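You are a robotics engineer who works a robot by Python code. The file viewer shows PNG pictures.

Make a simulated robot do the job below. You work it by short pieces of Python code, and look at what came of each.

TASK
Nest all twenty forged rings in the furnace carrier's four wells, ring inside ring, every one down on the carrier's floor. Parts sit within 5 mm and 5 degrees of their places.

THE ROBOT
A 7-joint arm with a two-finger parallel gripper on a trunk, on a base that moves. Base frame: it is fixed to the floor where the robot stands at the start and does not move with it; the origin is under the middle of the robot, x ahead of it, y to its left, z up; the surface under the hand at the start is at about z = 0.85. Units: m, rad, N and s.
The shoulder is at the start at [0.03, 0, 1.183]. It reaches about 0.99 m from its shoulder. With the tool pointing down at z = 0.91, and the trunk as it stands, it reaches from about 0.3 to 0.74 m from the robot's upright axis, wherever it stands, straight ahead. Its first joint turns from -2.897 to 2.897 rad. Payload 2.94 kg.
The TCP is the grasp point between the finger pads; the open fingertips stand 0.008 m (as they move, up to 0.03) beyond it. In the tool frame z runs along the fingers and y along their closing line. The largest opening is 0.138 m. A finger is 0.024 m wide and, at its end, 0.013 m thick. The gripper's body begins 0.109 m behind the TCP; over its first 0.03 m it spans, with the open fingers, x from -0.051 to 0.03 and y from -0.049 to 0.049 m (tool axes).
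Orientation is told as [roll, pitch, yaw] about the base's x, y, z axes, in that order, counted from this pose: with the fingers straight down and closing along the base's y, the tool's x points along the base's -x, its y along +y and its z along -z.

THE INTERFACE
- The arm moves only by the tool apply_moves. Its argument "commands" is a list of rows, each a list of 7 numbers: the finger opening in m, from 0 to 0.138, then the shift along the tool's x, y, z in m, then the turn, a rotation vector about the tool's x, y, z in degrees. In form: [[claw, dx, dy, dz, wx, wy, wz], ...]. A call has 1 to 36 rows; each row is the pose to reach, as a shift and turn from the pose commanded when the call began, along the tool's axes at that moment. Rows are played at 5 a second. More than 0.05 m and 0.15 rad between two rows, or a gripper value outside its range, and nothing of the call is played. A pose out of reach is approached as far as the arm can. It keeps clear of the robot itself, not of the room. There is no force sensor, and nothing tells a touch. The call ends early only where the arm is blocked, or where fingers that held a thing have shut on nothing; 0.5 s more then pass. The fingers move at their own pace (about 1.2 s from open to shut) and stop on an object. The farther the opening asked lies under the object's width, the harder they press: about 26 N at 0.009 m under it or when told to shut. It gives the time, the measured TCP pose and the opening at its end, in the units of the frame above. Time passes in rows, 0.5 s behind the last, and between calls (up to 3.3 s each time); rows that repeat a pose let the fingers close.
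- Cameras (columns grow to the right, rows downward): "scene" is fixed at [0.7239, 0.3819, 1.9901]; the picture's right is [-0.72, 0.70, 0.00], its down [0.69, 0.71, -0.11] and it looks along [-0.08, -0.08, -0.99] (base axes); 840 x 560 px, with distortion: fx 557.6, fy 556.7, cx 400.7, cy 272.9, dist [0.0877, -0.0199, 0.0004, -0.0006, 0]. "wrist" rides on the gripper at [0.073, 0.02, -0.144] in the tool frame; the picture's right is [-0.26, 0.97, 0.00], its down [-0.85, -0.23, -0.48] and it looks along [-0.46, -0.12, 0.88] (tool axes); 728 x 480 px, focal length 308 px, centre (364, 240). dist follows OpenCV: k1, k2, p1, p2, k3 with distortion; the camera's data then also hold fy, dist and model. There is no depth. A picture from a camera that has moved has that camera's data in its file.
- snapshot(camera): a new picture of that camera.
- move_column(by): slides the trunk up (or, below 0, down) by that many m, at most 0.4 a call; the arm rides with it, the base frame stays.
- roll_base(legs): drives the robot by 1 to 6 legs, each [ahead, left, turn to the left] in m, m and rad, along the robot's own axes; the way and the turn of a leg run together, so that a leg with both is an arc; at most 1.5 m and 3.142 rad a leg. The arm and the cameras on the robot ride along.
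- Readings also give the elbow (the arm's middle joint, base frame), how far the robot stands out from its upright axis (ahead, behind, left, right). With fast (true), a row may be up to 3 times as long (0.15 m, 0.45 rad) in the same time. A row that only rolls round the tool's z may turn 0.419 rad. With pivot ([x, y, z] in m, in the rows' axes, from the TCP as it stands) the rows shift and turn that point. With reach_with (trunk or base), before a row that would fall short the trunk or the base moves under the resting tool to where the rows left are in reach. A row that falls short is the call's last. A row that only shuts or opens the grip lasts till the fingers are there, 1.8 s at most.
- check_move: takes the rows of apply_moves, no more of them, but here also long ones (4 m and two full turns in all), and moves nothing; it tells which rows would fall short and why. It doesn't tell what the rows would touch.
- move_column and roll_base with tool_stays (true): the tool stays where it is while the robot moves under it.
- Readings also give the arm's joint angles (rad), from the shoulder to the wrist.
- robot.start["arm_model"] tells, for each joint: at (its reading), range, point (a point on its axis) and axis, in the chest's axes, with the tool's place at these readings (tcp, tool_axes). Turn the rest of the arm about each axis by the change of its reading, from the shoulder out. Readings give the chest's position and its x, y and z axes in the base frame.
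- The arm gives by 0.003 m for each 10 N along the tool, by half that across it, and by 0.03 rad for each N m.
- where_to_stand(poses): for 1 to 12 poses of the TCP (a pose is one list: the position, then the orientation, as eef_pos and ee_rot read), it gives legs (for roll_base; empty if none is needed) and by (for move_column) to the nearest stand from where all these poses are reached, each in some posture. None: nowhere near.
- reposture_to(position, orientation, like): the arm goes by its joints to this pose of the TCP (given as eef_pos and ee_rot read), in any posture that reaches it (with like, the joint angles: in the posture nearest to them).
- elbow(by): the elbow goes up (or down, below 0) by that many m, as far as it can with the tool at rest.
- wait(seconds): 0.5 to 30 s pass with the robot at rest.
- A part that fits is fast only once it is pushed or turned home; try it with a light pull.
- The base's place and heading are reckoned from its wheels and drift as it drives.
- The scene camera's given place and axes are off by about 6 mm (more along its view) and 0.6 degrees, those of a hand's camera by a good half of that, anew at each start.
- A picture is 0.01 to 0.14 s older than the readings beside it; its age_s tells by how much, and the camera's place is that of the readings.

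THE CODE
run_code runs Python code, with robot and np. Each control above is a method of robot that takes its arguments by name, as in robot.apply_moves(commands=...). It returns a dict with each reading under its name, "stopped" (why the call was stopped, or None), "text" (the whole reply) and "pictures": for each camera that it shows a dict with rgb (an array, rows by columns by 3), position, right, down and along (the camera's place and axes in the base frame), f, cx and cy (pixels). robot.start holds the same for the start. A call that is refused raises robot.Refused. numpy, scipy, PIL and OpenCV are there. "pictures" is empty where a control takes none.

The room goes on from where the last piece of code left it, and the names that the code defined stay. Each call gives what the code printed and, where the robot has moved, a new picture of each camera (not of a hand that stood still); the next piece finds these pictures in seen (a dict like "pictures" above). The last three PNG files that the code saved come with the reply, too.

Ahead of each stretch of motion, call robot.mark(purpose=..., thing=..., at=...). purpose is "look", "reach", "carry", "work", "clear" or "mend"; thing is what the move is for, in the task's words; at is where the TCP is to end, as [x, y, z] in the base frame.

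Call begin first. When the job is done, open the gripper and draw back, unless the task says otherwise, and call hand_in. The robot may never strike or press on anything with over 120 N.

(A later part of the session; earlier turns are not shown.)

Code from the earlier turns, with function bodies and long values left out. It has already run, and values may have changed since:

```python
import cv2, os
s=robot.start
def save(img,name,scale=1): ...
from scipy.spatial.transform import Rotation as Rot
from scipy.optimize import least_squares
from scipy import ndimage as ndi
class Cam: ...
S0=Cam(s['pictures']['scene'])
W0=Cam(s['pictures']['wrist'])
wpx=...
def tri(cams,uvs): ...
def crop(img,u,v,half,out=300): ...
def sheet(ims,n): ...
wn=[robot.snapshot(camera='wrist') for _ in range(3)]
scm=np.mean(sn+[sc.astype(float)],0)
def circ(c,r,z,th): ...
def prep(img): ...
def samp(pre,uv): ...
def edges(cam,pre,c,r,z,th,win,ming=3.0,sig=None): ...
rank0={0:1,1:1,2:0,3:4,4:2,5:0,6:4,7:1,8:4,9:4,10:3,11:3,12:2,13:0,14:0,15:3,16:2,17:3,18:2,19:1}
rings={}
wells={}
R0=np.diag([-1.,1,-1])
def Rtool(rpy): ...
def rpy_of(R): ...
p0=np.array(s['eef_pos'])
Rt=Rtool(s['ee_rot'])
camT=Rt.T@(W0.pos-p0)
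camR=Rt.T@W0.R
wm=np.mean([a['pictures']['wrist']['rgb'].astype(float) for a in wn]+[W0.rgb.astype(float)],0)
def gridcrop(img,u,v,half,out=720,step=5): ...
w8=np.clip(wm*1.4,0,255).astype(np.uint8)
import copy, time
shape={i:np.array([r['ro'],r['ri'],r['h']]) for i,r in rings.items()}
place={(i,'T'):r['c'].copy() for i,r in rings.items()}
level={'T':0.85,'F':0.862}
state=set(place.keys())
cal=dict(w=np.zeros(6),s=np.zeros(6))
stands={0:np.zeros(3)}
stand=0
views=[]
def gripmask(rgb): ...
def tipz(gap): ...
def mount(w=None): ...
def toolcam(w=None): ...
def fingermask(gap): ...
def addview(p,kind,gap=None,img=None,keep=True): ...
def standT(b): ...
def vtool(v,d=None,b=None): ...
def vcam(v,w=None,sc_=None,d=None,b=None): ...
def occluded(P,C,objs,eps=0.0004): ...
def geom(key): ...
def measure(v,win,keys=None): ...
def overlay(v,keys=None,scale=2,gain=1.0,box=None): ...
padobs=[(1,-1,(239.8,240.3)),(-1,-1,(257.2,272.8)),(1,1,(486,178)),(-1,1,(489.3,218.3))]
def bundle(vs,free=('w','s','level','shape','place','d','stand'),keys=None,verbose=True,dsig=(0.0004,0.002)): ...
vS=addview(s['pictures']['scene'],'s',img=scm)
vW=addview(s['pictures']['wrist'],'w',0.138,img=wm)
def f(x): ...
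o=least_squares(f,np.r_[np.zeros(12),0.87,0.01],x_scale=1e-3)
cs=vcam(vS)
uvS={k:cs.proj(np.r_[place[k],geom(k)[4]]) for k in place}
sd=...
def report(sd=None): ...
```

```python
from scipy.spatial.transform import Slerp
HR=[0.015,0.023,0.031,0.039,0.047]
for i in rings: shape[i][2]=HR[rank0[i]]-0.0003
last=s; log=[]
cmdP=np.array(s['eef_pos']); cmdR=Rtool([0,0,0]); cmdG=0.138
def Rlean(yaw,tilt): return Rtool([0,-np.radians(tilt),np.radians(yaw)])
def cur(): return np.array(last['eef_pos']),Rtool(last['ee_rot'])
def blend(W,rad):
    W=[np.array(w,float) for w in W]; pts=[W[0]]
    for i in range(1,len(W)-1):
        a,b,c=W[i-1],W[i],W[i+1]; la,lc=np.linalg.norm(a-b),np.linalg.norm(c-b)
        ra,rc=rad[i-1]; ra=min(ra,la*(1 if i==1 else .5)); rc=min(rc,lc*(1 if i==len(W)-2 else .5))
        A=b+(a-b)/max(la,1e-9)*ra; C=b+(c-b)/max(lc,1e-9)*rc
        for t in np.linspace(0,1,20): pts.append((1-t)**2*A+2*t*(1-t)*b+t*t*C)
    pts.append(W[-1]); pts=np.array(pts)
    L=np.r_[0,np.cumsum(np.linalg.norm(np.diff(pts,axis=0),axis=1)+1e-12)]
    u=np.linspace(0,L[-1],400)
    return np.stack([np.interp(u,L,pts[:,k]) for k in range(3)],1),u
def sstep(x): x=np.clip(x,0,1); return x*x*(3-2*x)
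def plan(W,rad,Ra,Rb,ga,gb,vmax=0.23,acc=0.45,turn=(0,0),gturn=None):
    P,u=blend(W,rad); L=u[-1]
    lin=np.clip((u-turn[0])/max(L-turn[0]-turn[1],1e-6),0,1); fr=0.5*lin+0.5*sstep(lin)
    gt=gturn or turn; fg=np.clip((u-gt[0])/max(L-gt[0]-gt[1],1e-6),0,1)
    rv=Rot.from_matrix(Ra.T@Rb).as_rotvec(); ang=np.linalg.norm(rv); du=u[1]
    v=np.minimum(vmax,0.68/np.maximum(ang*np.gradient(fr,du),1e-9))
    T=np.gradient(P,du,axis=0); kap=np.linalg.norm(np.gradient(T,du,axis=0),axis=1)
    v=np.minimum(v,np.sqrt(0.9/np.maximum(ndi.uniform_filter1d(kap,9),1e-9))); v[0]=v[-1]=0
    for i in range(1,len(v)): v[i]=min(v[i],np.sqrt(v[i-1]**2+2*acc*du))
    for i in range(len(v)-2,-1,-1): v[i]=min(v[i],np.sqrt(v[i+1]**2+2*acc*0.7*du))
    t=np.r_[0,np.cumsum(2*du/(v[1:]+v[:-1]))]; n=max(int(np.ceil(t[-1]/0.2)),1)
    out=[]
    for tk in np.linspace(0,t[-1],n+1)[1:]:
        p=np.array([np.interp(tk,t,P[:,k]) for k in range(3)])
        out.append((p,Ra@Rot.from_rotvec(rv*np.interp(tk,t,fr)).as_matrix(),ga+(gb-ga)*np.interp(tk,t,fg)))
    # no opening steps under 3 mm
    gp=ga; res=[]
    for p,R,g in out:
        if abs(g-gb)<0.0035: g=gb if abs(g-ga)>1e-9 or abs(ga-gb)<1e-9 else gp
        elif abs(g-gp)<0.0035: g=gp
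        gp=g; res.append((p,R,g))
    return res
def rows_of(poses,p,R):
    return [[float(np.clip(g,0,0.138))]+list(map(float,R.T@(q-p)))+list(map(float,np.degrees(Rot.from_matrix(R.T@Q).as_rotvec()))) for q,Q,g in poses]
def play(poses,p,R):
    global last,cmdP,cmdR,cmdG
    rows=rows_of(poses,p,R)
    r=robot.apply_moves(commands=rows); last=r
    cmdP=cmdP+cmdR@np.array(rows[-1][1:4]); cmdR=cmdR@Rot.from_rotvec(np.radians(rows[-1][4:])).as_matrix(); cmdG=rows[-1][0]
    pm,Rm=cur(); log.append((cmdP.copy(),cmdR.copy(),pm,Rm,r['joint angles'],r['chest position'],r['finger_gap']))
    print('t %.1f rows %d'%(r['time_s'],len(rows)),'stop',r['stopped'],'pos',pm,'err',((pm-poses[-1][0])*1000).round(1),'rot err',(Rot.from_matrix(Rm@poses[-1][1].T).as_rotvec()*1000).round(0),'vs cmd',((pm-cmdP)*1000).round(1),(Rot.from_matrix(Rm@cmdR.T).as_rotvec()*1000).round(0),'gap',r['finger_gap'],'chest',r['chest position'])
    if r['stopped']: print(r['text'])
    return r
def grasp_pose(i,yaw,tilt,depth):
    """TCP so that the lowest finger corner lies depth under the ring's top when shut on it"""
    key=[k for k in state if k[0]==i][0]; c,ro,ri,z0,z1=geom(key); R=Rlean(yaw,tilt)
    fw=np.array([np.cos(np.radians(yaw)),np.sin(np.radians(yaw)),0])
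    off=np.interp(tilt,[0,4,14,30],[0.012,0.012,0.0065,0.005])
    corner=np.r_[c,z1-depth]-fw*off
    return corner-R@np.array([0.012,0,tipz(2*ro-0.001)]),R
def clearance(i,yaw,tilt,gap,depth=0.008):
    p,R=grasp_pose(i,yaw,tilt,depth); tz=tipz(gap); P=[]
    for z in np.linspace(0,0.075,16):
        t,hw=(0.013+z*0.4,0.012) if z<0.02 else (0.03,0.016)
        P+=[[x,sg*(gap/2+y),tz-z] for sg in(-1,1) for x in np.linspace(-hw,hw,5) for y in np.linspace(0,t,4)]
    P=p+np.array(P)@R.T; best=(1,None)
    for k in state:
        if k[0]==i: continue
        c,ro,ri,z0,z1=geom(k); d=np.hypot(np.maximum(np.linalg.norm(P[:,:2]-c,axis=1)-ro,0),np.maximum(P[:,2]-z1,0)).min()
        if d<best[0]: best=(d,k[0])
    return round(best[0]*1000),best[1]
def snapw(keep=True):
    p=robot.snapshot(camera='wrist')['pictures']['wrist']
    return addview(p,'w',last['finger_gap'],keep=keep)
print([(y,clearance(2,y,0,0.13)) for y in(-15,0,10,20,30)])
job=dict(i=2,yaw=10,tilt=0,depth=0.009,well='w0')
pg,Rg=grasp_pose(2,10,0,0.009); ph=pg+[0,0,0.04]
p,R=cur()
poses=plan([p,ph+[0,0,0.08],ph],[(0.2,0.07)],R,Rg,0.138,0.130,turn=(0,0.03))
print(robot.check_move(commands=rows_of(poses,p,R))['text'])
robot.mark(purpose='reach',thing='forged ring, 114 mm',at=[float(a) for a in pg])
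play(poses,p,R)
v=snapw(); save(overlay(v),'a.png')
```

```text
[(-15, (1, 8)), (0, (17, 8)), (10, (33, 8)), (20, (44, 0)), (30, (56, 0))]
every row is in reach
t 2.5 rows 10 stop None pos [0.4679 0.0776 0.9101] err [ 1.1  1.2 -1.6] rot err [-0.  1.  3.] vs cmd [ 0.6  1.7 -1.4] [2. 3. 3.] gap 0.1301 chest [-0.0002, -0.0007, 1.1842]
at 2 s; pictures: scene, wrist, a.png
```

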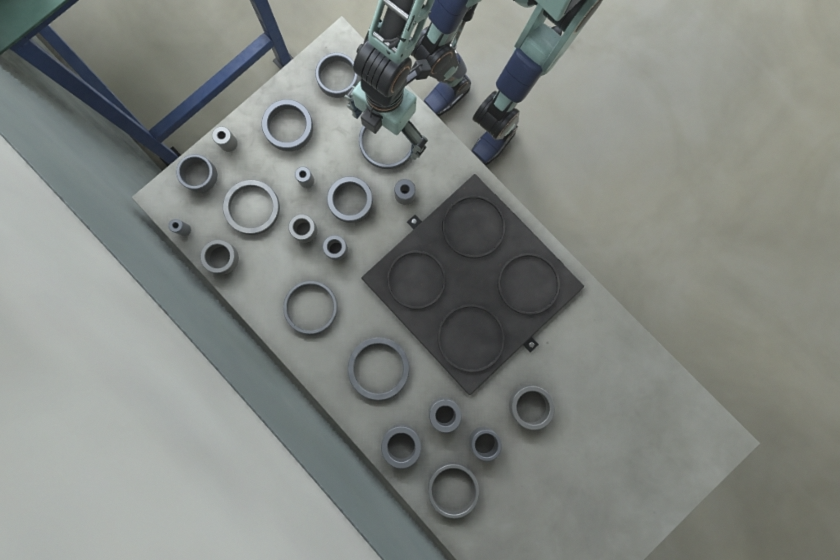

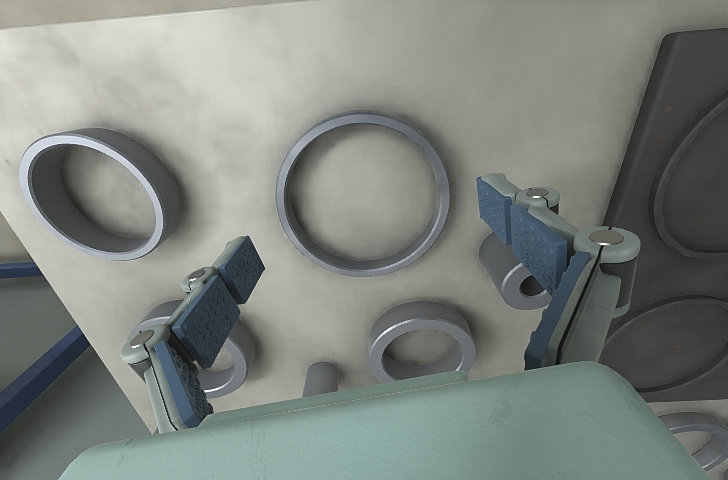

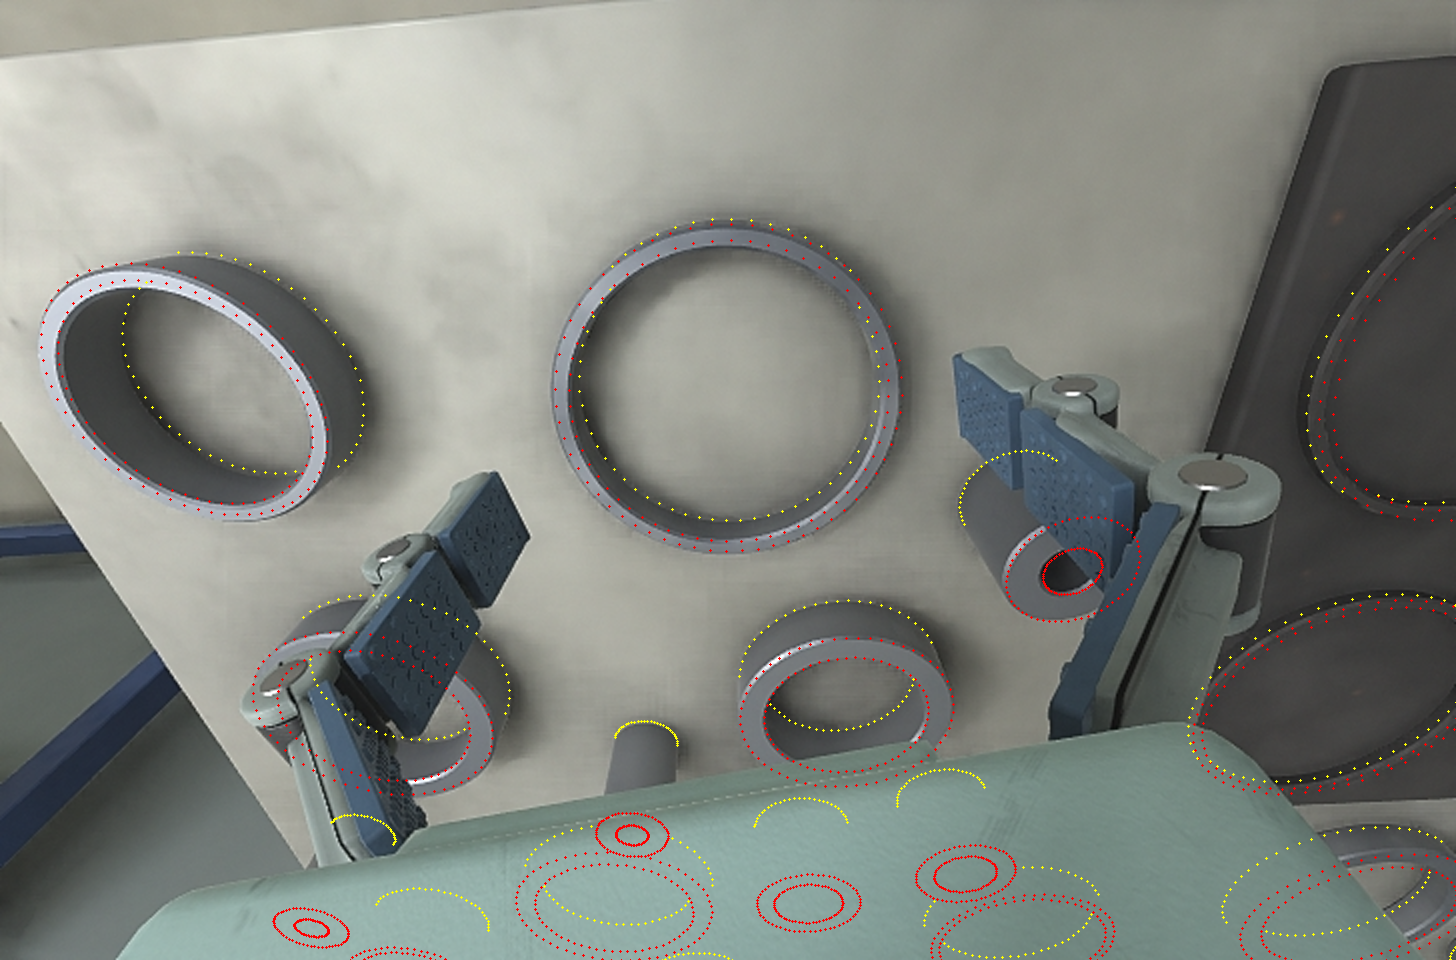

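```python
cs=vcam(vS)
for k in place:
    if k[1]=='F':
        uv=cs.proj(np.r_[place[k],geom(k)[4]]); place[k]=cs.onz(uv,0.863)[:2]; shape[k[0]][2]=0.005
level['F']=0.858
for win in(3,2,1.5,1.2):
    for v_ in views: measure(v_,win if v_['kind']=='w' else 1.0)
    sd=bundle(views)
report(); print(sd['T'],sd['F'],sd['w'],[v_['d'].round(4) for v_ in views])
def padpic(v):
    c=toolcam(); g=v['gap']; ims=[]
    for sg in(-1,1):
        U=c.proj(np.array([[a*0.0116,sg*g/2,tipz(g)] for a in(1,-1)])); m=U.mean(0)
        im,M=crop(np.clip(v['cam'].rgb*1.4,0,255).astype(np.uint8),m[0],m[1],35,420)
        for u in U: cv2.circle(im,tuple((M@np.r_[u,1]).round().astype(int).tolist()),2,(255,0,0),-1)
        ims.append(im)
    return np.hstack(ims)
save(padpic(v),'b.png')
save(overlay(v,scale=3,gain=2.2,box=(540,0,728,480)),'a.png'); save(overlay(vW,scale=5,gain=2.2,box=(500,0,728,230)),'c.png')
```

```text
median res [0.15, 0.26, 0.41]
median res [0.15, 0.2, 0.27]
median res [0.14, 0.2, 0.19]
median res [0.14, 0.19, 0.18]
cal {'w': array([ 1.6,  1. , -2.8,  2. ,  0.1, -0.6]), 's': array([ 0.7,  3.4, -3.4,  2.8, -4. ,  6.2])} {'T': 0.8482482684295033, 'F': 0.8594275740037596} {0: array([0., 0., 0.])}
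('w3', 'F') [0.6298 0.4873] OD 132.2 ID 125.1 h 3.8
('w0', 'F') [0.4668 0.33  ] OD 127.4 ID 119.6 h 4.6
('w2', 'F') [0.4697 0.4901] OD 122.8 ID 114.9 h 4.4
(14, 'T') [0.8042 0.4022] OD 120.7 ID 98.2 h 18.9
('w1', 'F') [0.627  0.3269] OD 117.5 ID 110.4 h 4.7
(2, 'T') [0.4679 0.0759] OD 114.4 ID 105.3 h 15.3
(5, 'T') [ 0.7662 -0.0152] OD 110.7 ID 89.7 h 13.8
(13, 'T') [0.8198 0.2189] OD 105.0 ID 95.4 h 11.6
(1, 'T') [ 0.5953 -0.0881] OD 100.0 ID 80.3 h 23.3
(19, 'T') [0.8591 0.6683] OD 96.8 ID 83.3 h 20.6
(7, 'T') [0.61   0.1139] OD 90.7 ID 69.5 h 22.0
(0, 'T') [ 0.448  -0.0953] OD 84.7 ID 75.6 h 23.3
(16, 'T') [0.6393 0.6634] OD 81.8 ID 63.3 h 28.1
(18, 'T') [0.8749 0.54  ] OD 76.6 ID 53.2 h 29.3
(4, 'T') [ 0.7976 -0.1388] OD 69.8 ID 59.1 h 30.3
(12, 'T') [0.8808 0.02  ] OD 65.7 ID 48.7 h 30.2
(15, 'T') [0.772  0.5563] OD 61.2 ID 38.3 h 36.2
(17, 'T') [0.7539 0.6488] OD 56.5 ID 43.5 h 36.4
(10, 'T') [0.7206 0.0935] OD 50.5 ID 33.7 h 37.8
(11, 'T') [0.7008 0.1675] OD 45.8 ID 28.8 h 37.5
(8, 'T') [0.5201 0.1822] OD 41.5 ID 17.7 h 45.5
(3, 'T') [ 0.7086 -0.1493] OD 34.9 ID 15.9 h 47.0
(6, 'T') [0.6465 0.0193] OD 30.8 ID 13.8 h 46.2
(9, 'T') [ 0.896  -0.0763] OD 26.1 ID 11.0 h 45.9
[0.00076202] [0.00075414] [0.00026581 0.00034632 0.00021112 0.00153518 0.00160422 0.00125327] [array([0., 0., 0., 0., 0., 0.]), array([ 0.0003, -0.0002, -0.0001, -0.0027, -0.0006,  0.001 ]), array([-0.0003,  0.0002,  0.0001,  0.0029,  0.0011, -0.0015])]
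at 2 s; pictures: b.png, a.png, c.png
```

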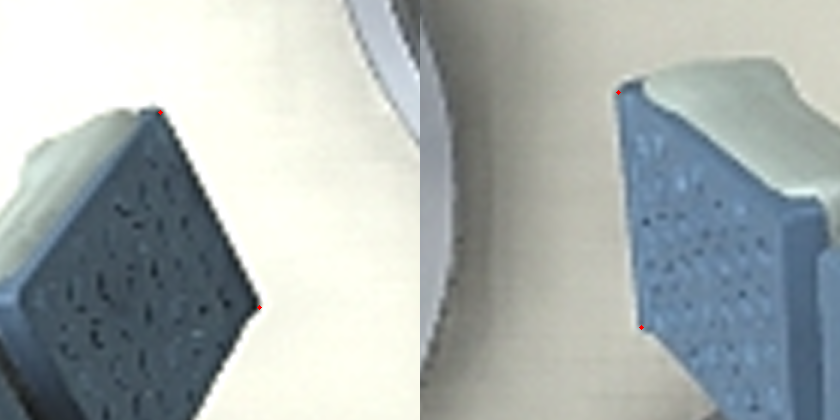

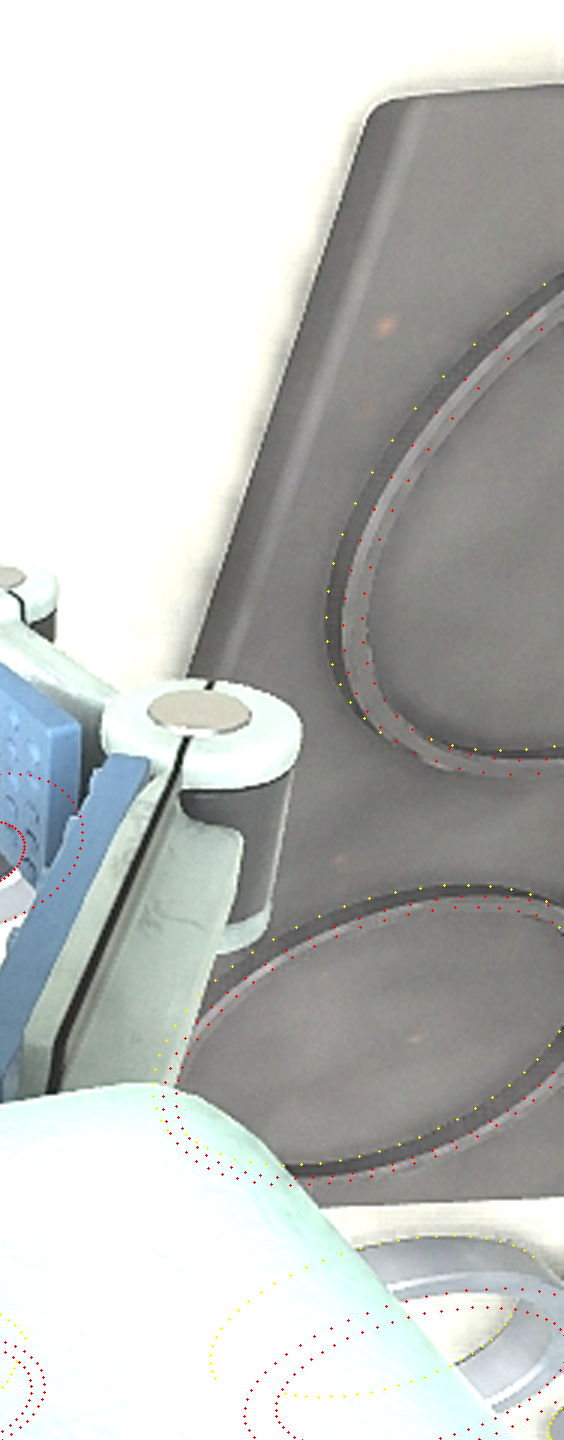

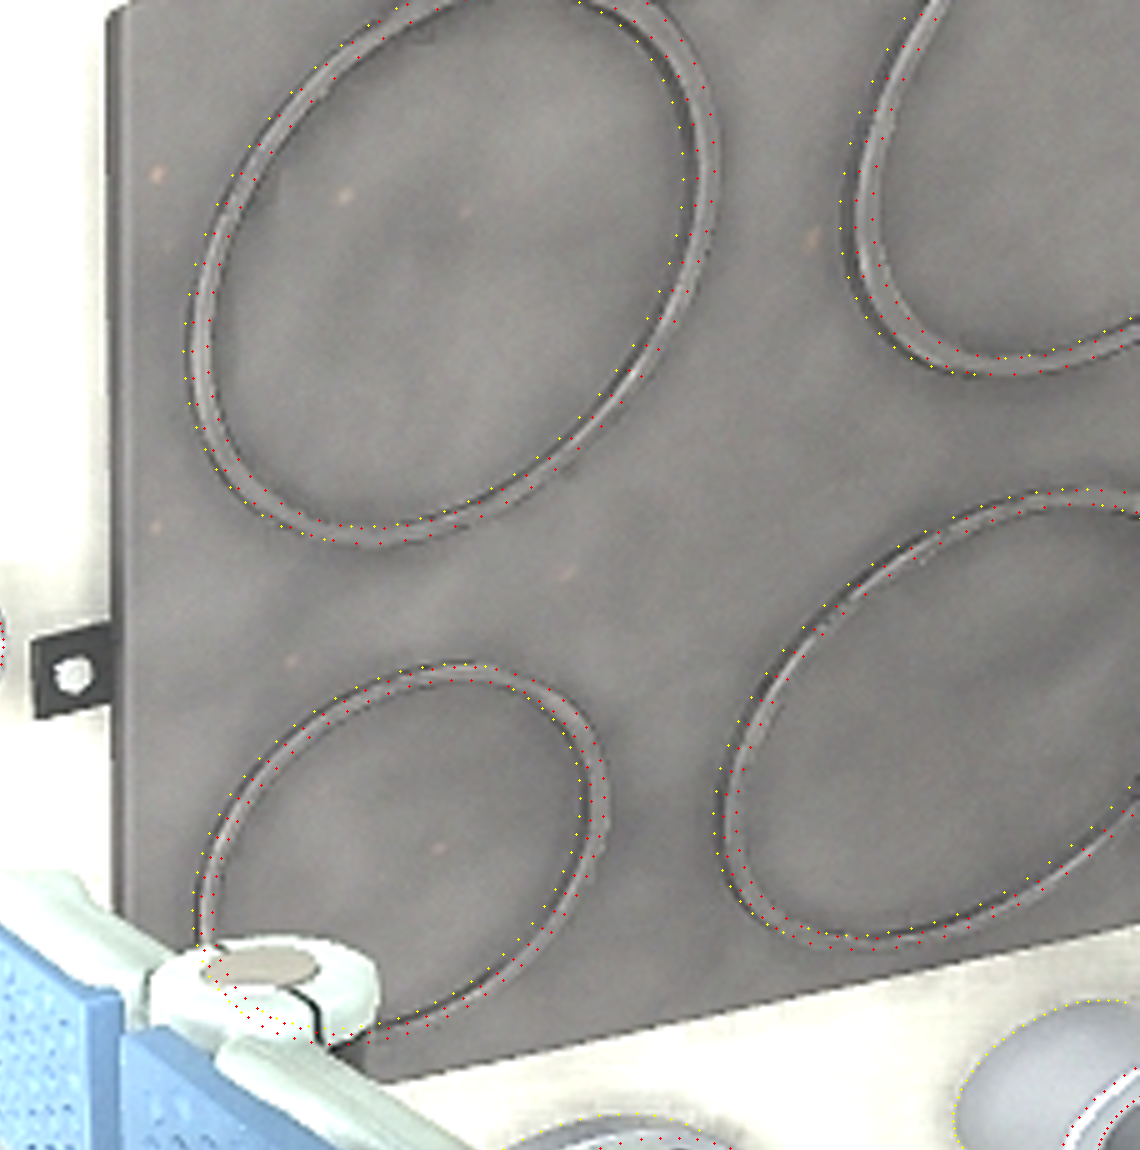

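```python
def name(i): return 'forged ring, %d mm'%NOM[i]
NOM={14:120,2:115,5:110,13:105,1:100,19:95,7:90,0:85,16:80,18:75,4:70,12:65,15:60,17:55,10:50,11:45,8:40,3:35,6:30,9:25}
def to_odo(P):
    Rz,t=standT(stands[stand]); return [round(float(a),4) for a in Rz.T@(np.array(P)-t)]
def here():
    p,R=cur(); Rz,t=standT(stands[stand]); return Rz@p+t,Rz@R
def do_grasp(v,bias=np.zeros(3)):
    i=job['i']; pg,Rg=grasp_pose(i,job['yaw'],job['tilt'],job['depth']); p,R=vtool(v); pg=pg+bias
    poses=plan([p,np.r_[pg[:2],p[2]-0.4*(p[2]-pg[2])],pg],[(0.02,0.01)],R,Rg,cmdG,cmdG,acc=0.3)
    poses+=[(pg,Rg,max(NOM[i]/1000-0.013,0.0125))]
    robot.mark(purpose='reach',thing=name(i),at=to_odo(pg))
    play(poses,p,R)
do_grasp(v)
v2=snapw(keep=False); save(overlay(v2,scale=3,box=(180,40,580,340)),'a.png'); save(padpic(v2),'b.png')
```

```text
t 4.3 rows 5 stop None pos [0.4674 0.0782 0.8718] err [-0.5  2.3  0.7] rot err [-1. -6.  2.] vs cmd [-1.4  2.5 -1.3] [-1. -1.  4.] gap 0.1166 chest [-0.0001, -0.0007, 1.1842]
at 4 s; pictures: scene, wrist, a.png, b.png
```

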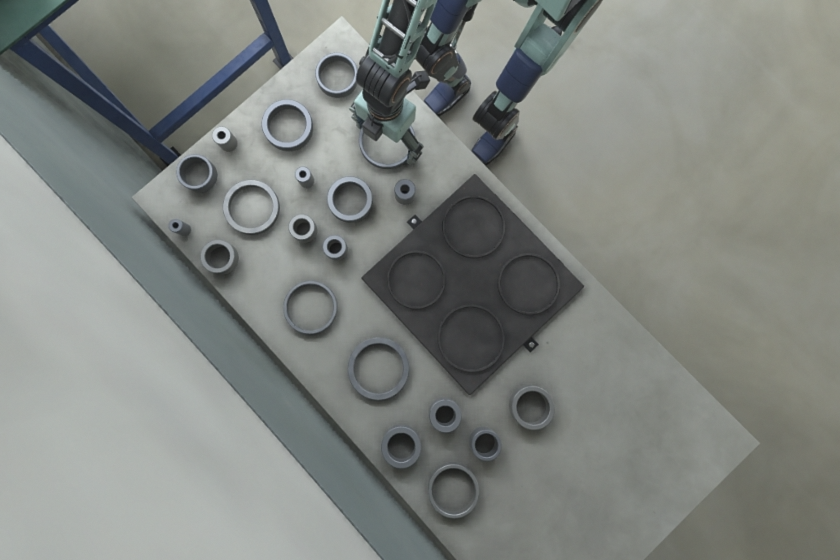

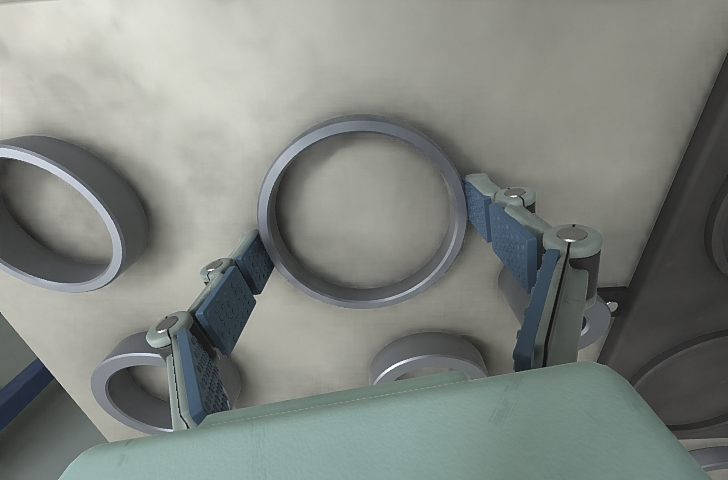

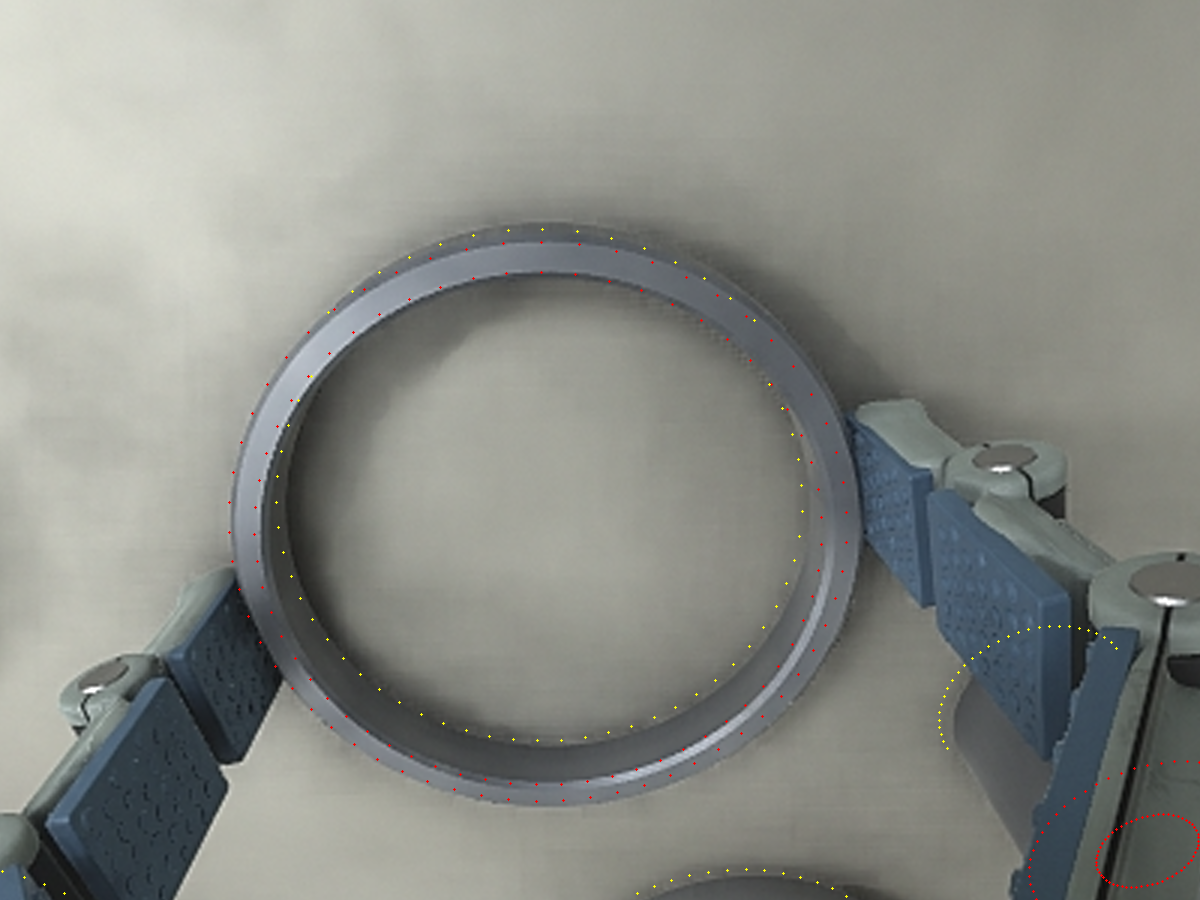

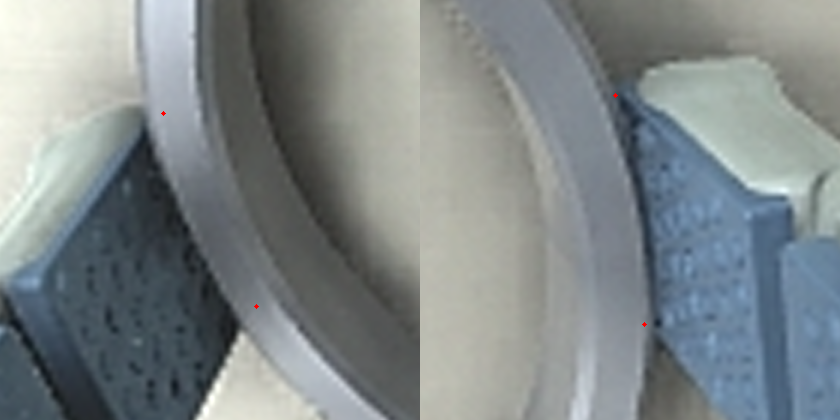

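```python
print(v['pt'],rpy_of(v['Rt']),log[0][2],rpy_of(log[0][3]))
print(v2['pt'],rpy_of(v2['Rt']),log[1][2],rpy_of(log[1][3]))
v3=addview(seen['wrist'],'w',last['finger_gap'],keep=False); print(v3['pt'],rpy_of(v3['Rt']))
g=lambda im:np.clip((im.astype(float)-40)*1.7,0,255).astype(np.uint8)
I=g(v3['cam'].rgb)
save(sheet([crop(I,u,w,22,440)[0] for u,w in[(270,215),(362,125),(455,215),(362,295),(115,240),(430,355)]],3),'a.png')
```

```text
[0.46699186 0.07578391 0.90945144] [-0.00438134  0.00309244  0.17753905] [0.4679 0.0776 0.9101] [0.    0.001 0.178]
[0.46791289 0.07772201 0.87327876] [-0.0040392  -0.00704201  0.17798775] [0.4674 0.0782 0.8718] [-0.002 -0.006  0.177]
[0.46791289 0.07772201 0.87327876] [-0.0040392  -0.00704201  0.17798775]
at 4 s; pictures: a.png
```

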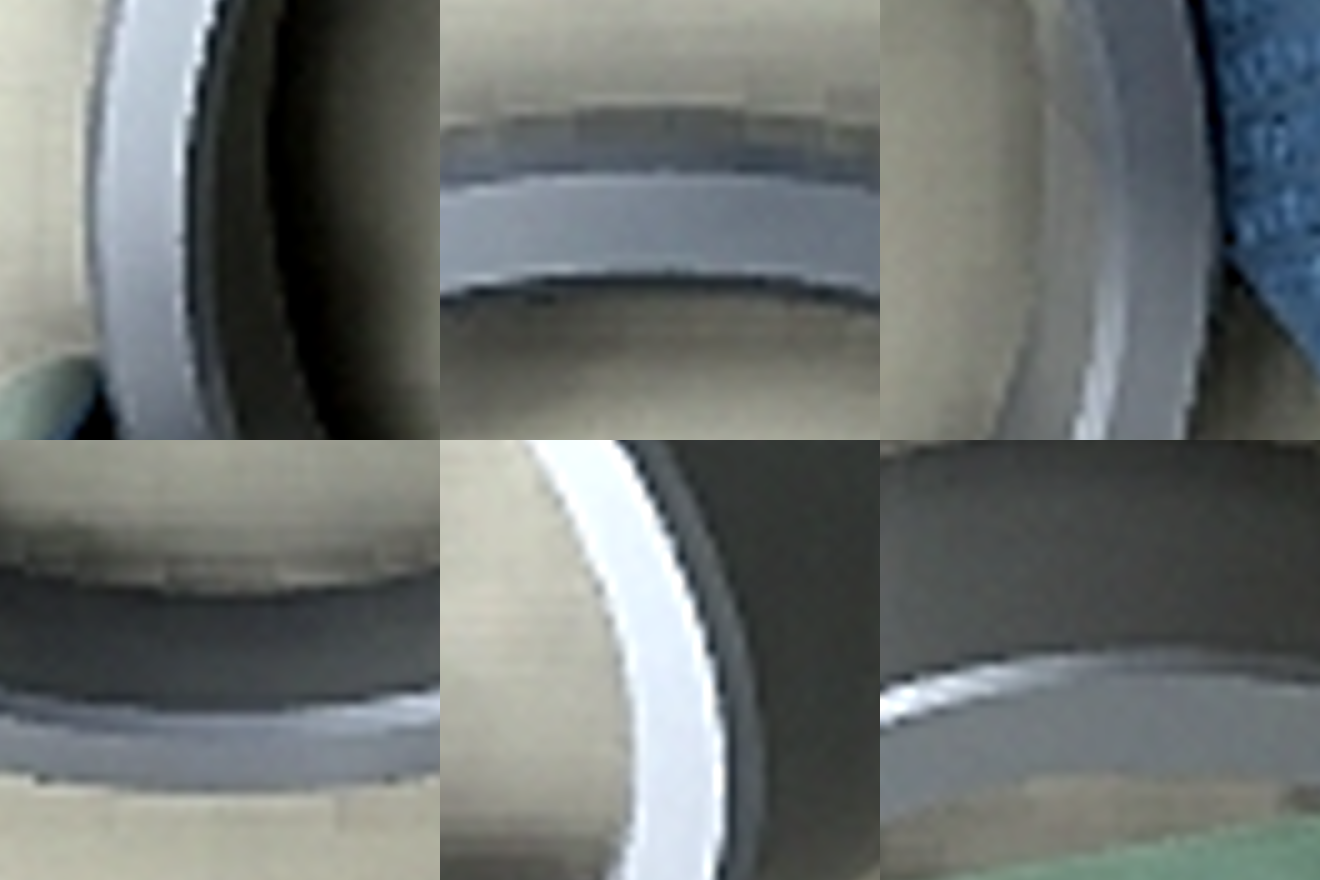

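```python
from scipy.special import ndtr
PSF=np.array([0.55,0.6,1.2])
def stepf(x,psf): return (1+psf[1])*ndtr(x/psf[0])-psf[1]*ndtr(x/psf[2])
# an object: [x,y,z0,ax,ay, ro,ri,h,b]
def oframe(o): return Rot.from_rotvec([o[3],o[4],0]).as_matrix()
def oprof(o,well=False):
    ro,ri,h,b=o[5:9]; bb=0 if well else b
    return np.array([ro-b,ro,ro,ri+b,ri,ri]),np.array([h,h-b,bb,h,h-b,bb])
def opts(o,j,t,well=False):
    r,z=oprof(o,well); j=np.broadcast_to(j,np.shape(t))
    return o[:3]+np.stack([r[j]*np.cos(t),r[j]*np.sin(t),z[j]],-1)@oframe(o).T
def oocc(P,C,o):
    F=oframe(o); P=(P-o[:3])@F; D=(C-o[:3])@F-P; ro,ri,h,b=o[5:9]
    zlo=np.maximum(P[:,2]+5e-5,0); act=zlo<h
    zs=zlo[:,None]+(h-zlo)[:,None]*np.linspace(0,1,40)[None]
    zs=np.concatenate([zs,np.maximum(zlo,h-b)[:,None]],1)
    t=(zs-P[:,2:3])/D[:,2:3]; r=np.hypot(P[:,0:1]+t*D[:,0:1],P[:,1:2]+t*D[:,1:2])
    ch=np.maximum(np.maximum(zs-(h-b),b-zs),0)
    return act&((r<ro-ch-2e-5)&(r>ri+ch+2e-5)).any(1)
SS=np.arange(-5,5.01,0.5); KM=6
def sections(v,cam,objs,targets,nmax=60):
    H,W=v['mask'].shape; names=list(objs); T=np.linspace(0,2*np.pi,360,endpoint=False); C=[]
    for a,nm in enumerate(names):
        o=objs[nm]
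        for j in range(6):
            P=opts(o,j,T,isinstance(nm,str))
            if ((P-cam.pos)@cam.R)[:,2].min()<0.03: continue
            uv=cam.proj(P); vis=(uv[:,0]>0)&(uv[:,0]<W)&(uv[:,1]>0)&(uv[:,1]<H)
            if not vis.any(): continue
            for o2 in objs.values():
                if np.linalg.norm(o2[:2]-o[:2])<0.2: vis&=~oocc(P,cam.pos,o2)
            C.append((a,j,uv,vis))
    Y=[];U=[];Nn=[];E=[];own=[]
    for nm in targets:
        o=objs[nm]; isw=isinstance(nm,str); a0=names.index(nm); cc={c[1]:c for c in C if c[0]==a0}
        if len(cc)<6: continue
        per=np.linalg.norm(np.diff(cc[1][2],axis=0),axis=1).sum(); st=int(max(360/nmax,360/(per/3.5)))
        for grp in[(0,1),(2,),(3,4),(5,)]:
            for k in range(0,360,st):
                vs_=[j for j in grp if cc[j][3][k]]
                if not vs_: continue
                cv_=np.mean([cc[j][2][[(k+d)%360 for d in(-(st//3),0,st//3)]] for j in vs_],0); u0=cv_[1]
                tg=cv_[2]-cv_[0]; tg/=np.linalg.norm(tg); n=np.array([tg[1],-tg[0]])
                if not(7<u0[0]<W-8 and 7<u0[1]<H-8): continue
                q=(u0+SS[::4,None]*n).round().astype(int)
                if v['mask'][q[:,1],q[:,0]].any(): continue
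                ed=[]
                for a,j,uv,vis in C:
                    d=uv-u0
                    if abs(d).max(1).min()>9: continue
                    al=d@tg; cr=np.nonzero((al*np.roll(al,-1)<=0)&(al!=0)&(abs(d@n)<6)&vis)[0]
                    for m in cr: ed.append((a,j,T[m]+T[1]*al[m]/(al[m]-al[(m+1)%360])))
                if not 0<len(ed)<=KM: continue
                Y.append(cv_[:,None]+SS[None,:,None]*n); U.append(u0); Nn.append(n); E.append(ed+[(-1,0,0)]*(KM-len(ed))); own.append(a0)
    if not Y: return None
    Y=samp(v['pre'],np.array(Y)).mean(1); lum=Y.mean(-1,keepdims=True)
    Y=np.concatenate([lum,(Y[...,2:]-Y[...,:1])*0.4],-1)
    sc_=0.8+0.035*np.ptp(lum[...,0],axis=1)
    E=np.array(E)
    return dict(Y=Y/sc_[:,None,None],U=np.array(U),N=np.array(Nn),A=E[...,0].astype(int),J=E[...,1].astype(int),T=E[...,2],names=names,w=np.ones(len(U)),own=np.array(own))
WIN=np.sqrt(np.clip(1.15-(SS/5.2)**4,0,1))
def secpos(S,cam,objs):
    P=np.zeros(S['A'].shape+(3,))
    for a,nm in enumerate(S['names']):
        m=S['A']==a
        if m.any(): P[m]=opts(objs[nm],S['J'][m],S['T'][m],isinstance(nm,str))
    return ((cam.proj(P)-S['U'][:,None])*S['N'][:,None]).sum(-1)
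def secres(S,cam,objs,psf=None):
    sk=secpos(S,cam,objs)
    B=(stepf(SS[None,:,None]-sk[:,None,:],PSF if psf is None else psf)-0.5)*(S['A']>=0)[:,None,:]
    B=np.concatenate([B,np.broadcast_to(np.stack([np.ones_like(SS),SS/10],1),(len(B),len(SS),2))],-1)*WIN[None,:,None]
    Y=S['Y']*WIN[None,:,None]; lam=np.array([0.08]*KM+[0,0.25])
    Bt=B.transpose(0,2,1); co=np.linalg.solve(Bt@B+np.diag(lam**2),Bt@Y)
    return np.concatenate([Y-B@co,co*lam[None,:,None]],1).reshape(len(Y),-1)
def fit(build,x0,sig,rounds=2,nmax=60):
    """build(x)->[(view,cam,objs,targets)], priors sig round x0"""
    x=np.array(x0,float); sig=np.array(sig,float); x0=x.copy()
    for rd in range(rounds):
        Ss=[sections(v,cam,ob,tg,nmax) for v,cam,ob,tg in build(x)]
        def raw(x): return [secres(S,b[1],b[2]) for S,b in zip(Ss,build(x)) if S is not None]
        for it in range(2):
            e=[(r**2).sum(1) for r in raw(x)]; ws=[1/np.sqrt(np.median(a)*0.7+a) for a in e]
            f=lambda z:np.concatenate([(r*w[:,None]).ravel()*1.2 for r,w in zip(raw(x+(z-1)*1e-3),ws)]+[(x+(z-1)*1e-3-x0)/sig])
            o=least_squares(f,np.ones(len(x)),method='lm',diff_step=1e-3,max_nfev=10*(len(x)+1),xtol=1e-3,ftol=1e-5); x=x+(o.x-1)*1e-3
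    sd=np.sqrt(np.diag(np.linalg.inv(o.jac.T@o.jac)))*1e-3
    return x,sd,[(len(r),round(float(np.median((r**2).sum(1))),1)) for r in raw(x)]
def draw(v,cam,objs,box,scale=4,gain=1.3):
    img=np.clip(v['cam'].rgb[box[1]:box[3],box[0]:box[2]]*float(gain),0,255).astype(np.uint8)
    im=cv2.resize(img,None,fx=scale,fy=scale,interpolation=cv2.INTER_CUBIC); T=np.linspace(0,2*np.pi,48,endpoint=False)
    for nm,o in objs.items():
        for j in range(6):
            P=opts(o,j,T,isinstance(nm,str)); vis=((P-cam.pos)@cam.R)[:,2]>0.03
            for o2 in objs.values():
                if np.linalg.norm(o2[:2]-o[:2])<0.2: vis&=~oocc(P,cam.pos,o2)
            for u in cam.proj(P[vis])-box[:2]:
                if abs(u).max()<2000: cv2.circle(im,tuple(int(round((a+0.5)*scale-0.5)) for a in u),1,[(255,0,0),(0,255,0),(255,255,0)][j%3],-1)
    return im
OB={}
for k in state:
    c,ro,ri,z0,z1=geom(k); isw=isinstance(k[0],str)
    OB[k[0]]=np.array([c[0],c[1],z0,0,0,ro+0.0007,ri-0.0007,0.005 if isw else HR[rank0[k[0]]],0.0013])
t0=time.time()
cam=vcam(v)
for i in(2,0,7,8,1):
    def build(x):
        o=OB[i].copy(); o[[0,1,5,6,7,8]]=x
        return [(v,cam,{i:o},[i])]
    x,sd,q=fit(build,OB[i][[0,1,5,6,7,8]],[.003]*5+[0.0005],3); OB[i][[0,1,5,6,7,8]]=x
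    print(i,(x*1000*[1,1,2,2,1,1]).round(2),(sd*1000).round(2),q,round(time.time()-t0,1))
i=2;cam3=vcam(v3)
def build(x):
    o=OB[i].copy(); o[[0,1,5,6,7,8]]=x
    return [(v3,cam3,{i:o},[i])]
x,sd,q=fit(build,OB[i][[0,1,5,6,7,8]]+[0,0.001,0,0,0,0],[.003]*5+[0.0005],3); print((x*1000*[1,1,2,2,1,1]).round(2),(sd*1000).round(2),q)
save(draw(v,cam,OB,(0,90,480,290),3),'a.png'); save(draw(v3,cam3,build(x)[0][2],(240,100,490,320),5),'b.png')
```

```text
2 [467.97  75.83 116.85 103.08  15.21   1.18] [0.08 0.02 0.08 0.06 0.21 0.04] [(178, 19.6)] 0.6
0 [448.19 -95.68  87.19  73.38  22.91   1.18] [0.04 0.11 0.04 0.04 0.11 0.03] [(175, 25.0)] 1.3
7 [609.34 114.09  91.85  68.13  23.25   1.19] [0.19 0.05 0.08 0.07 0.16 0.05] [(132, 22.2)] 1.7
8 [519.57 181.98  41.73  17.34  47.27   1.24] [0.15 0.19 0.15 0.17 0.17 0.05] [(50, 19.7)] 2.0
1 [596.25 -89.16 102.98  79.13  22.2    1.17] [0.73 0.71 0.56 0.55 0.59 0.1 ] [(34, 16.5)] 2.4
[469.07  76.99 118.6  103.83  12.7    1.37] [0.09 0.04 0.11 0.07 0.21 0.07] [(164, 74.9)]
at 4 s; pictures: a.png, b.png
```

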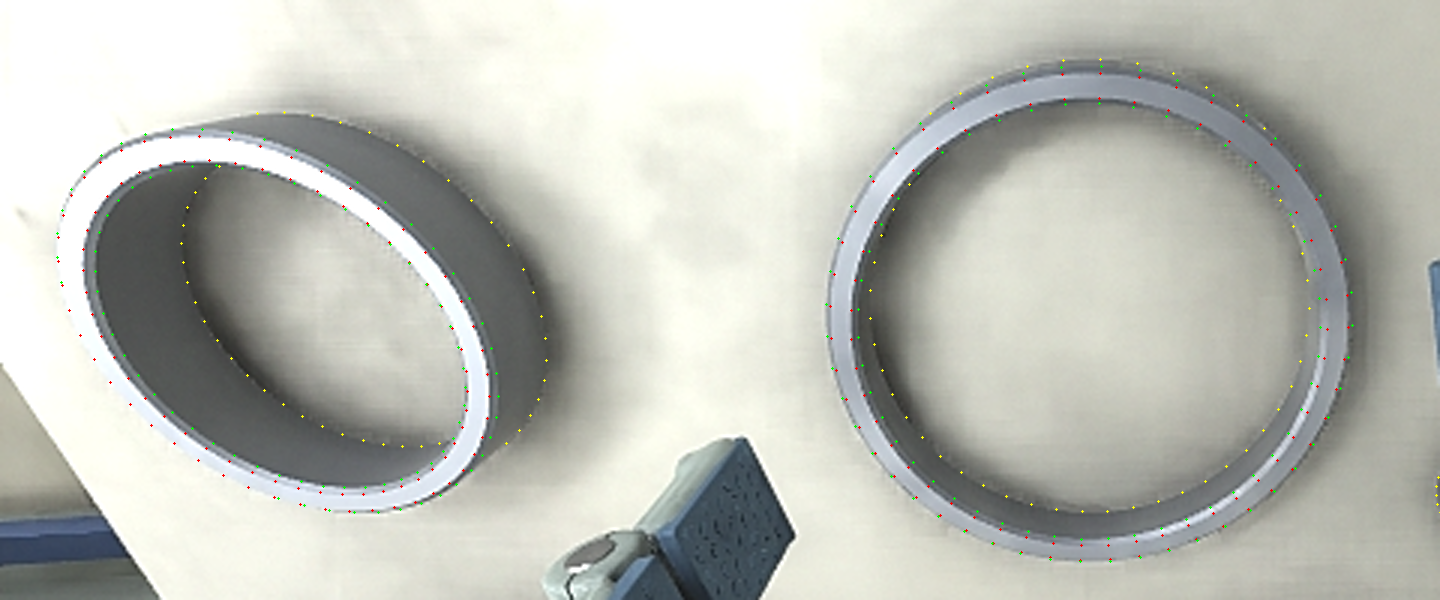

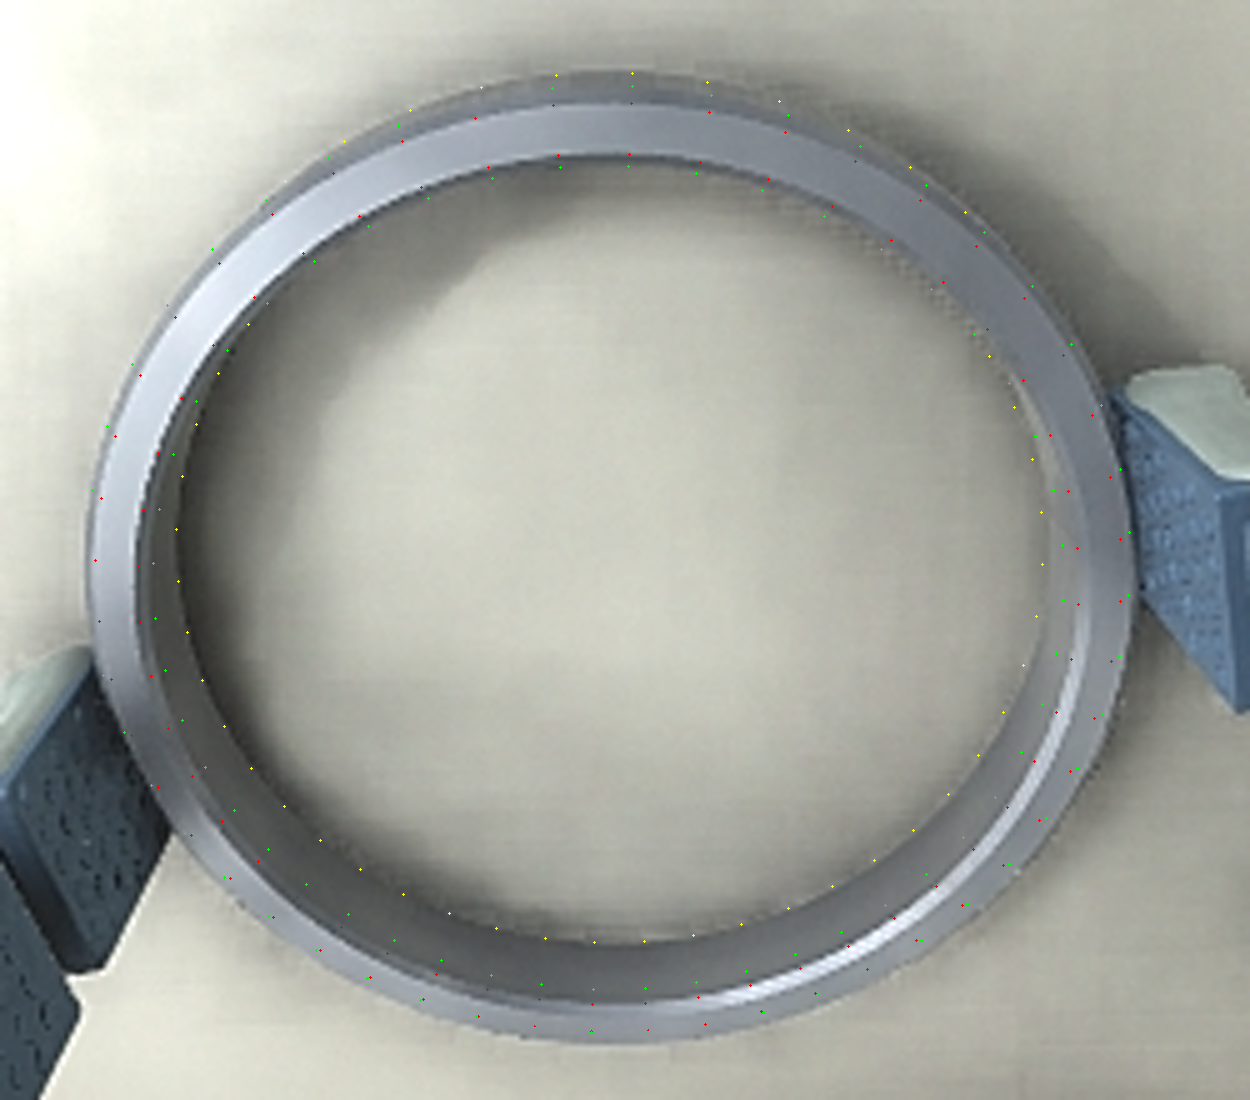

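```python
def coarse(build,x0,sig,wins=(6,4,2.5,2)):
    x=np.array(x0,float); x0=x.copy(); sig=np.array(sig,float); T=np.linspace(0,2*np.pi,48,endpoint=False)
    gp=lambda o,g,t,w: np.mean([opts(o,j,t,w) for j in g],0)
    for win in wins:
        obs=[]
        for vi,(v,cam,objs,tg) in enumerate(build(x)):
            H,W=v['mask'].shape
            for nm in tg:
                o=objs[nm]; w=isinstance(nm,str)
                for g in[(0,1),(2,),(3,4),(5,)]:
                    P=opts(o,g[0],T,w); vis=((P-cam.pos)@cam.R)[:,2]>0.03
                    for o2 in objs.values():
                        if np.linalg.norm(o2[:2]-o[:2])<0.2: vis&=~oocc(P,cam.pos,o2)
                    uv=cam.proj(gp(o,g,T,w)); vis&=(uv[:,0]>8)&(uv[:,0]<W-9)&(uv[:,1]>8)&(uv[:,1]<H-9)
                    if vis.sum()<2: continue
                    t=T[vis]; uv=uv[vis]; tg_=cam.proj(gp(o,g,t+1e-3,w))-uv; tg_/=np.linalg.norm(tg_,axis=1,keepdims=True); n=np.stack([tg_[:,1],-tg_[:,0]],1)
                    ss=np.arange(-win-.5,win+.51,0.25); pr=samp(v['pre'],uv[:,None]+ss[None,:,None]*n[:,None]).mean(-1)
                    gr=abs(pr[:,4:]-pr[:,:-4]); s2=ss[2:-2]; loc=np.zeros_like(gr); loc[:,1:-1]=(gr[:,1:-1]>=gr[:,2:])&(gr[:,1:-1]>=gr[:,:-2])
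                    sc_=np.minimum(gr,25)*loc*np.exp(-.5*(s2/win)**2); k=sc_.argmax(1); e=uv+s2[k][:,None]*n; ei=e.round().astype(int)
                    ok=(sc_.max(1)>3)&~v['mask'][ei[:,1],ei[:,0]]
                    if ok.any(): obs.append((vi,nm,g,w,t[ok],e[ok],n[ok]))
        def f(z):
            b=build(z*1e-3); r=np.concatenate([((b[vi][1].proj(gp(b[vi][2][nm],g,t,w))-e)*n).sum(1) for vi,nm,g,w,t,e,n in obs])
            s_=win/2.5
            return np.r_[np.sign(r)*np.sqrt(np.log1p((r/s_)**2))*0.7,(z*1e-3-x0)/sig]
        x=least_squares(f,x*1e3,method='trf',max_nfev=15).x*1e-3
    return x
def fit2(build,x0,sig,wins=(6,4,2.5,2),rounds=2,nmax=60):
    x0=np.array(x0,float); x=coarse(build,x0,sig,wins) if wins else x0
    return fit(build,x0,sig,rounds,nmax,x)
def fit(build,x0,sig,rounds=2,nmax=60,xs=None):
    x0=np.array(x0,float); sig=np.array(sig,float); x=x0.copy() if xs is None else np.array(xs,float)
    for rd in range(rounds):
        Ss=[sections(v,cam,ob,tg,nmax) for v,cam,ob,tg in build(x)]
        def raw(x): return [secres(S,b[1],b[2]) for S,b in zip(Ss,build(x)) if S is not None]
        for it in range(2):
            e=[(r**2).sum(1) for r in raw(x)]; ws=[1/np.sqrt(np.median(a)*0.7+a) for a in e]
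            f=lambda z:np.concatenate([(r*w[:,None]).ravel()*1.2 for r,w in zip(raw(x+(z-1)*1e-3),ws)]+[(x+(z-1)*1e-3-x0)/sig])
            def jac(z):
                f0=f(z); return np.stack([(f(z+d*2e-3)-f0)/2e-3 for d in np.eye(len(z))],1)
            z=np.ones(len(x)); c0=(f(z)**2).sum()
            for k in range(6):
                J=jac(z); A=J.T@J; dz=-np.linalg.solve(A,J.T@f(z))
                cs_=[((f(z+a*dz)**2).sum(),a) for a in(0.5,1,2)]; c1,a=min(cs_)
                if c1<c0: z=z+a*dz
                if c0-c1<0.05: break
                c0=c1
            x=x+(z-1)*1e-3
    sd=np.sqrt(np.diag(np.linalg.inv(A)))*1e-3
    return x,sd,[(len(r),round(float(np.median((r**2).sum(1))),1)) for r in raw(x)]
S=sections(v,cam,{i:OB[i] for i in(2,0,7,8)},[2,0,7,8])
o=least_squares(lambda p:secres(S,cam,OB,p).ravel(),PSF,loss='soft_l1',bounds=([.2,0,.5],[1,2,3])); print(o.x,np.median((secres(S,cam,OB,o.x)**2).sum(1))); PSF=o.x
NID={14:100,2:105,5:90,13:95,1:80,19:85,7:70,0:75,16:65,18:55,4:60,12:50,15:40,17:45,10:35,11:30,8:19.3,3:17,6:15,9:12.5}
for i in NOM: OB[i][5:9]=[(NOM[i]+1.9)/2000,(NID[i]-1.9)/2000,HR[rank0[i]],0.0012]
for w,d in dict(w0=120,w1=110,w2=115,w3=125).items(): OB[w][5:9]=[(d+8.1)/2000,(d-1.9)/2000,0.005,0.0012]
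def build(x): 
    ob={k:OB[k].copy() for k in(0,1,7,8,2)}; ob[2][:5]+=x[6:]
    return [(v3,vcam(v3,d=x[:6]),ob,list(ob))]
x,sd,q=fit2(build,np.zeros(11),[.0015]*3+[.004]*3+[.003,.003,.0005,.005,.005]); print((x*1000).round(2),(sd*1000).round(2),q)
for vv,d,l in[(v,v['d'],log[0]),(v3,x[:6],log[1])]:
    p,R=vtool(vv,d); print('vision',p.round(4),rpy_of(R).round(4),'cmd',l[0].round(4),rpy_of(l[1]).round(4))
b=build(x)[0]; save(draw(v3,b[1],{**OB,**b[2]},(0,80,728,440),2),'b.png')
```

```text
[0.53861755 2.         0.88267785] 15.533401607486027
[ 0.05 -2.12 -2.22 -0.6   0.01 -0.54 -0.11 -0.32  0.19 -2.88  0.28] [0.04 0.05 0.02 0.29 0.42 0.3  0.04 0.05 0.05 1.07 1.05] [(457, 17.8)]
vision [0.4667 0.076  0.9096] [-0.0014  0.0036  0.176 ] cmd [0.4673 0.0759 0.9115] [-0.0023 -0.0016  0.1745]
vision [0.468  0.0756 0.8711] [-0.0046 -0.0069  0.1775] cmd [0.4688 0.0757 0.8731] [-0.0009 -0.0053  0.173 ]
at 4 s; pictures: b.png
```

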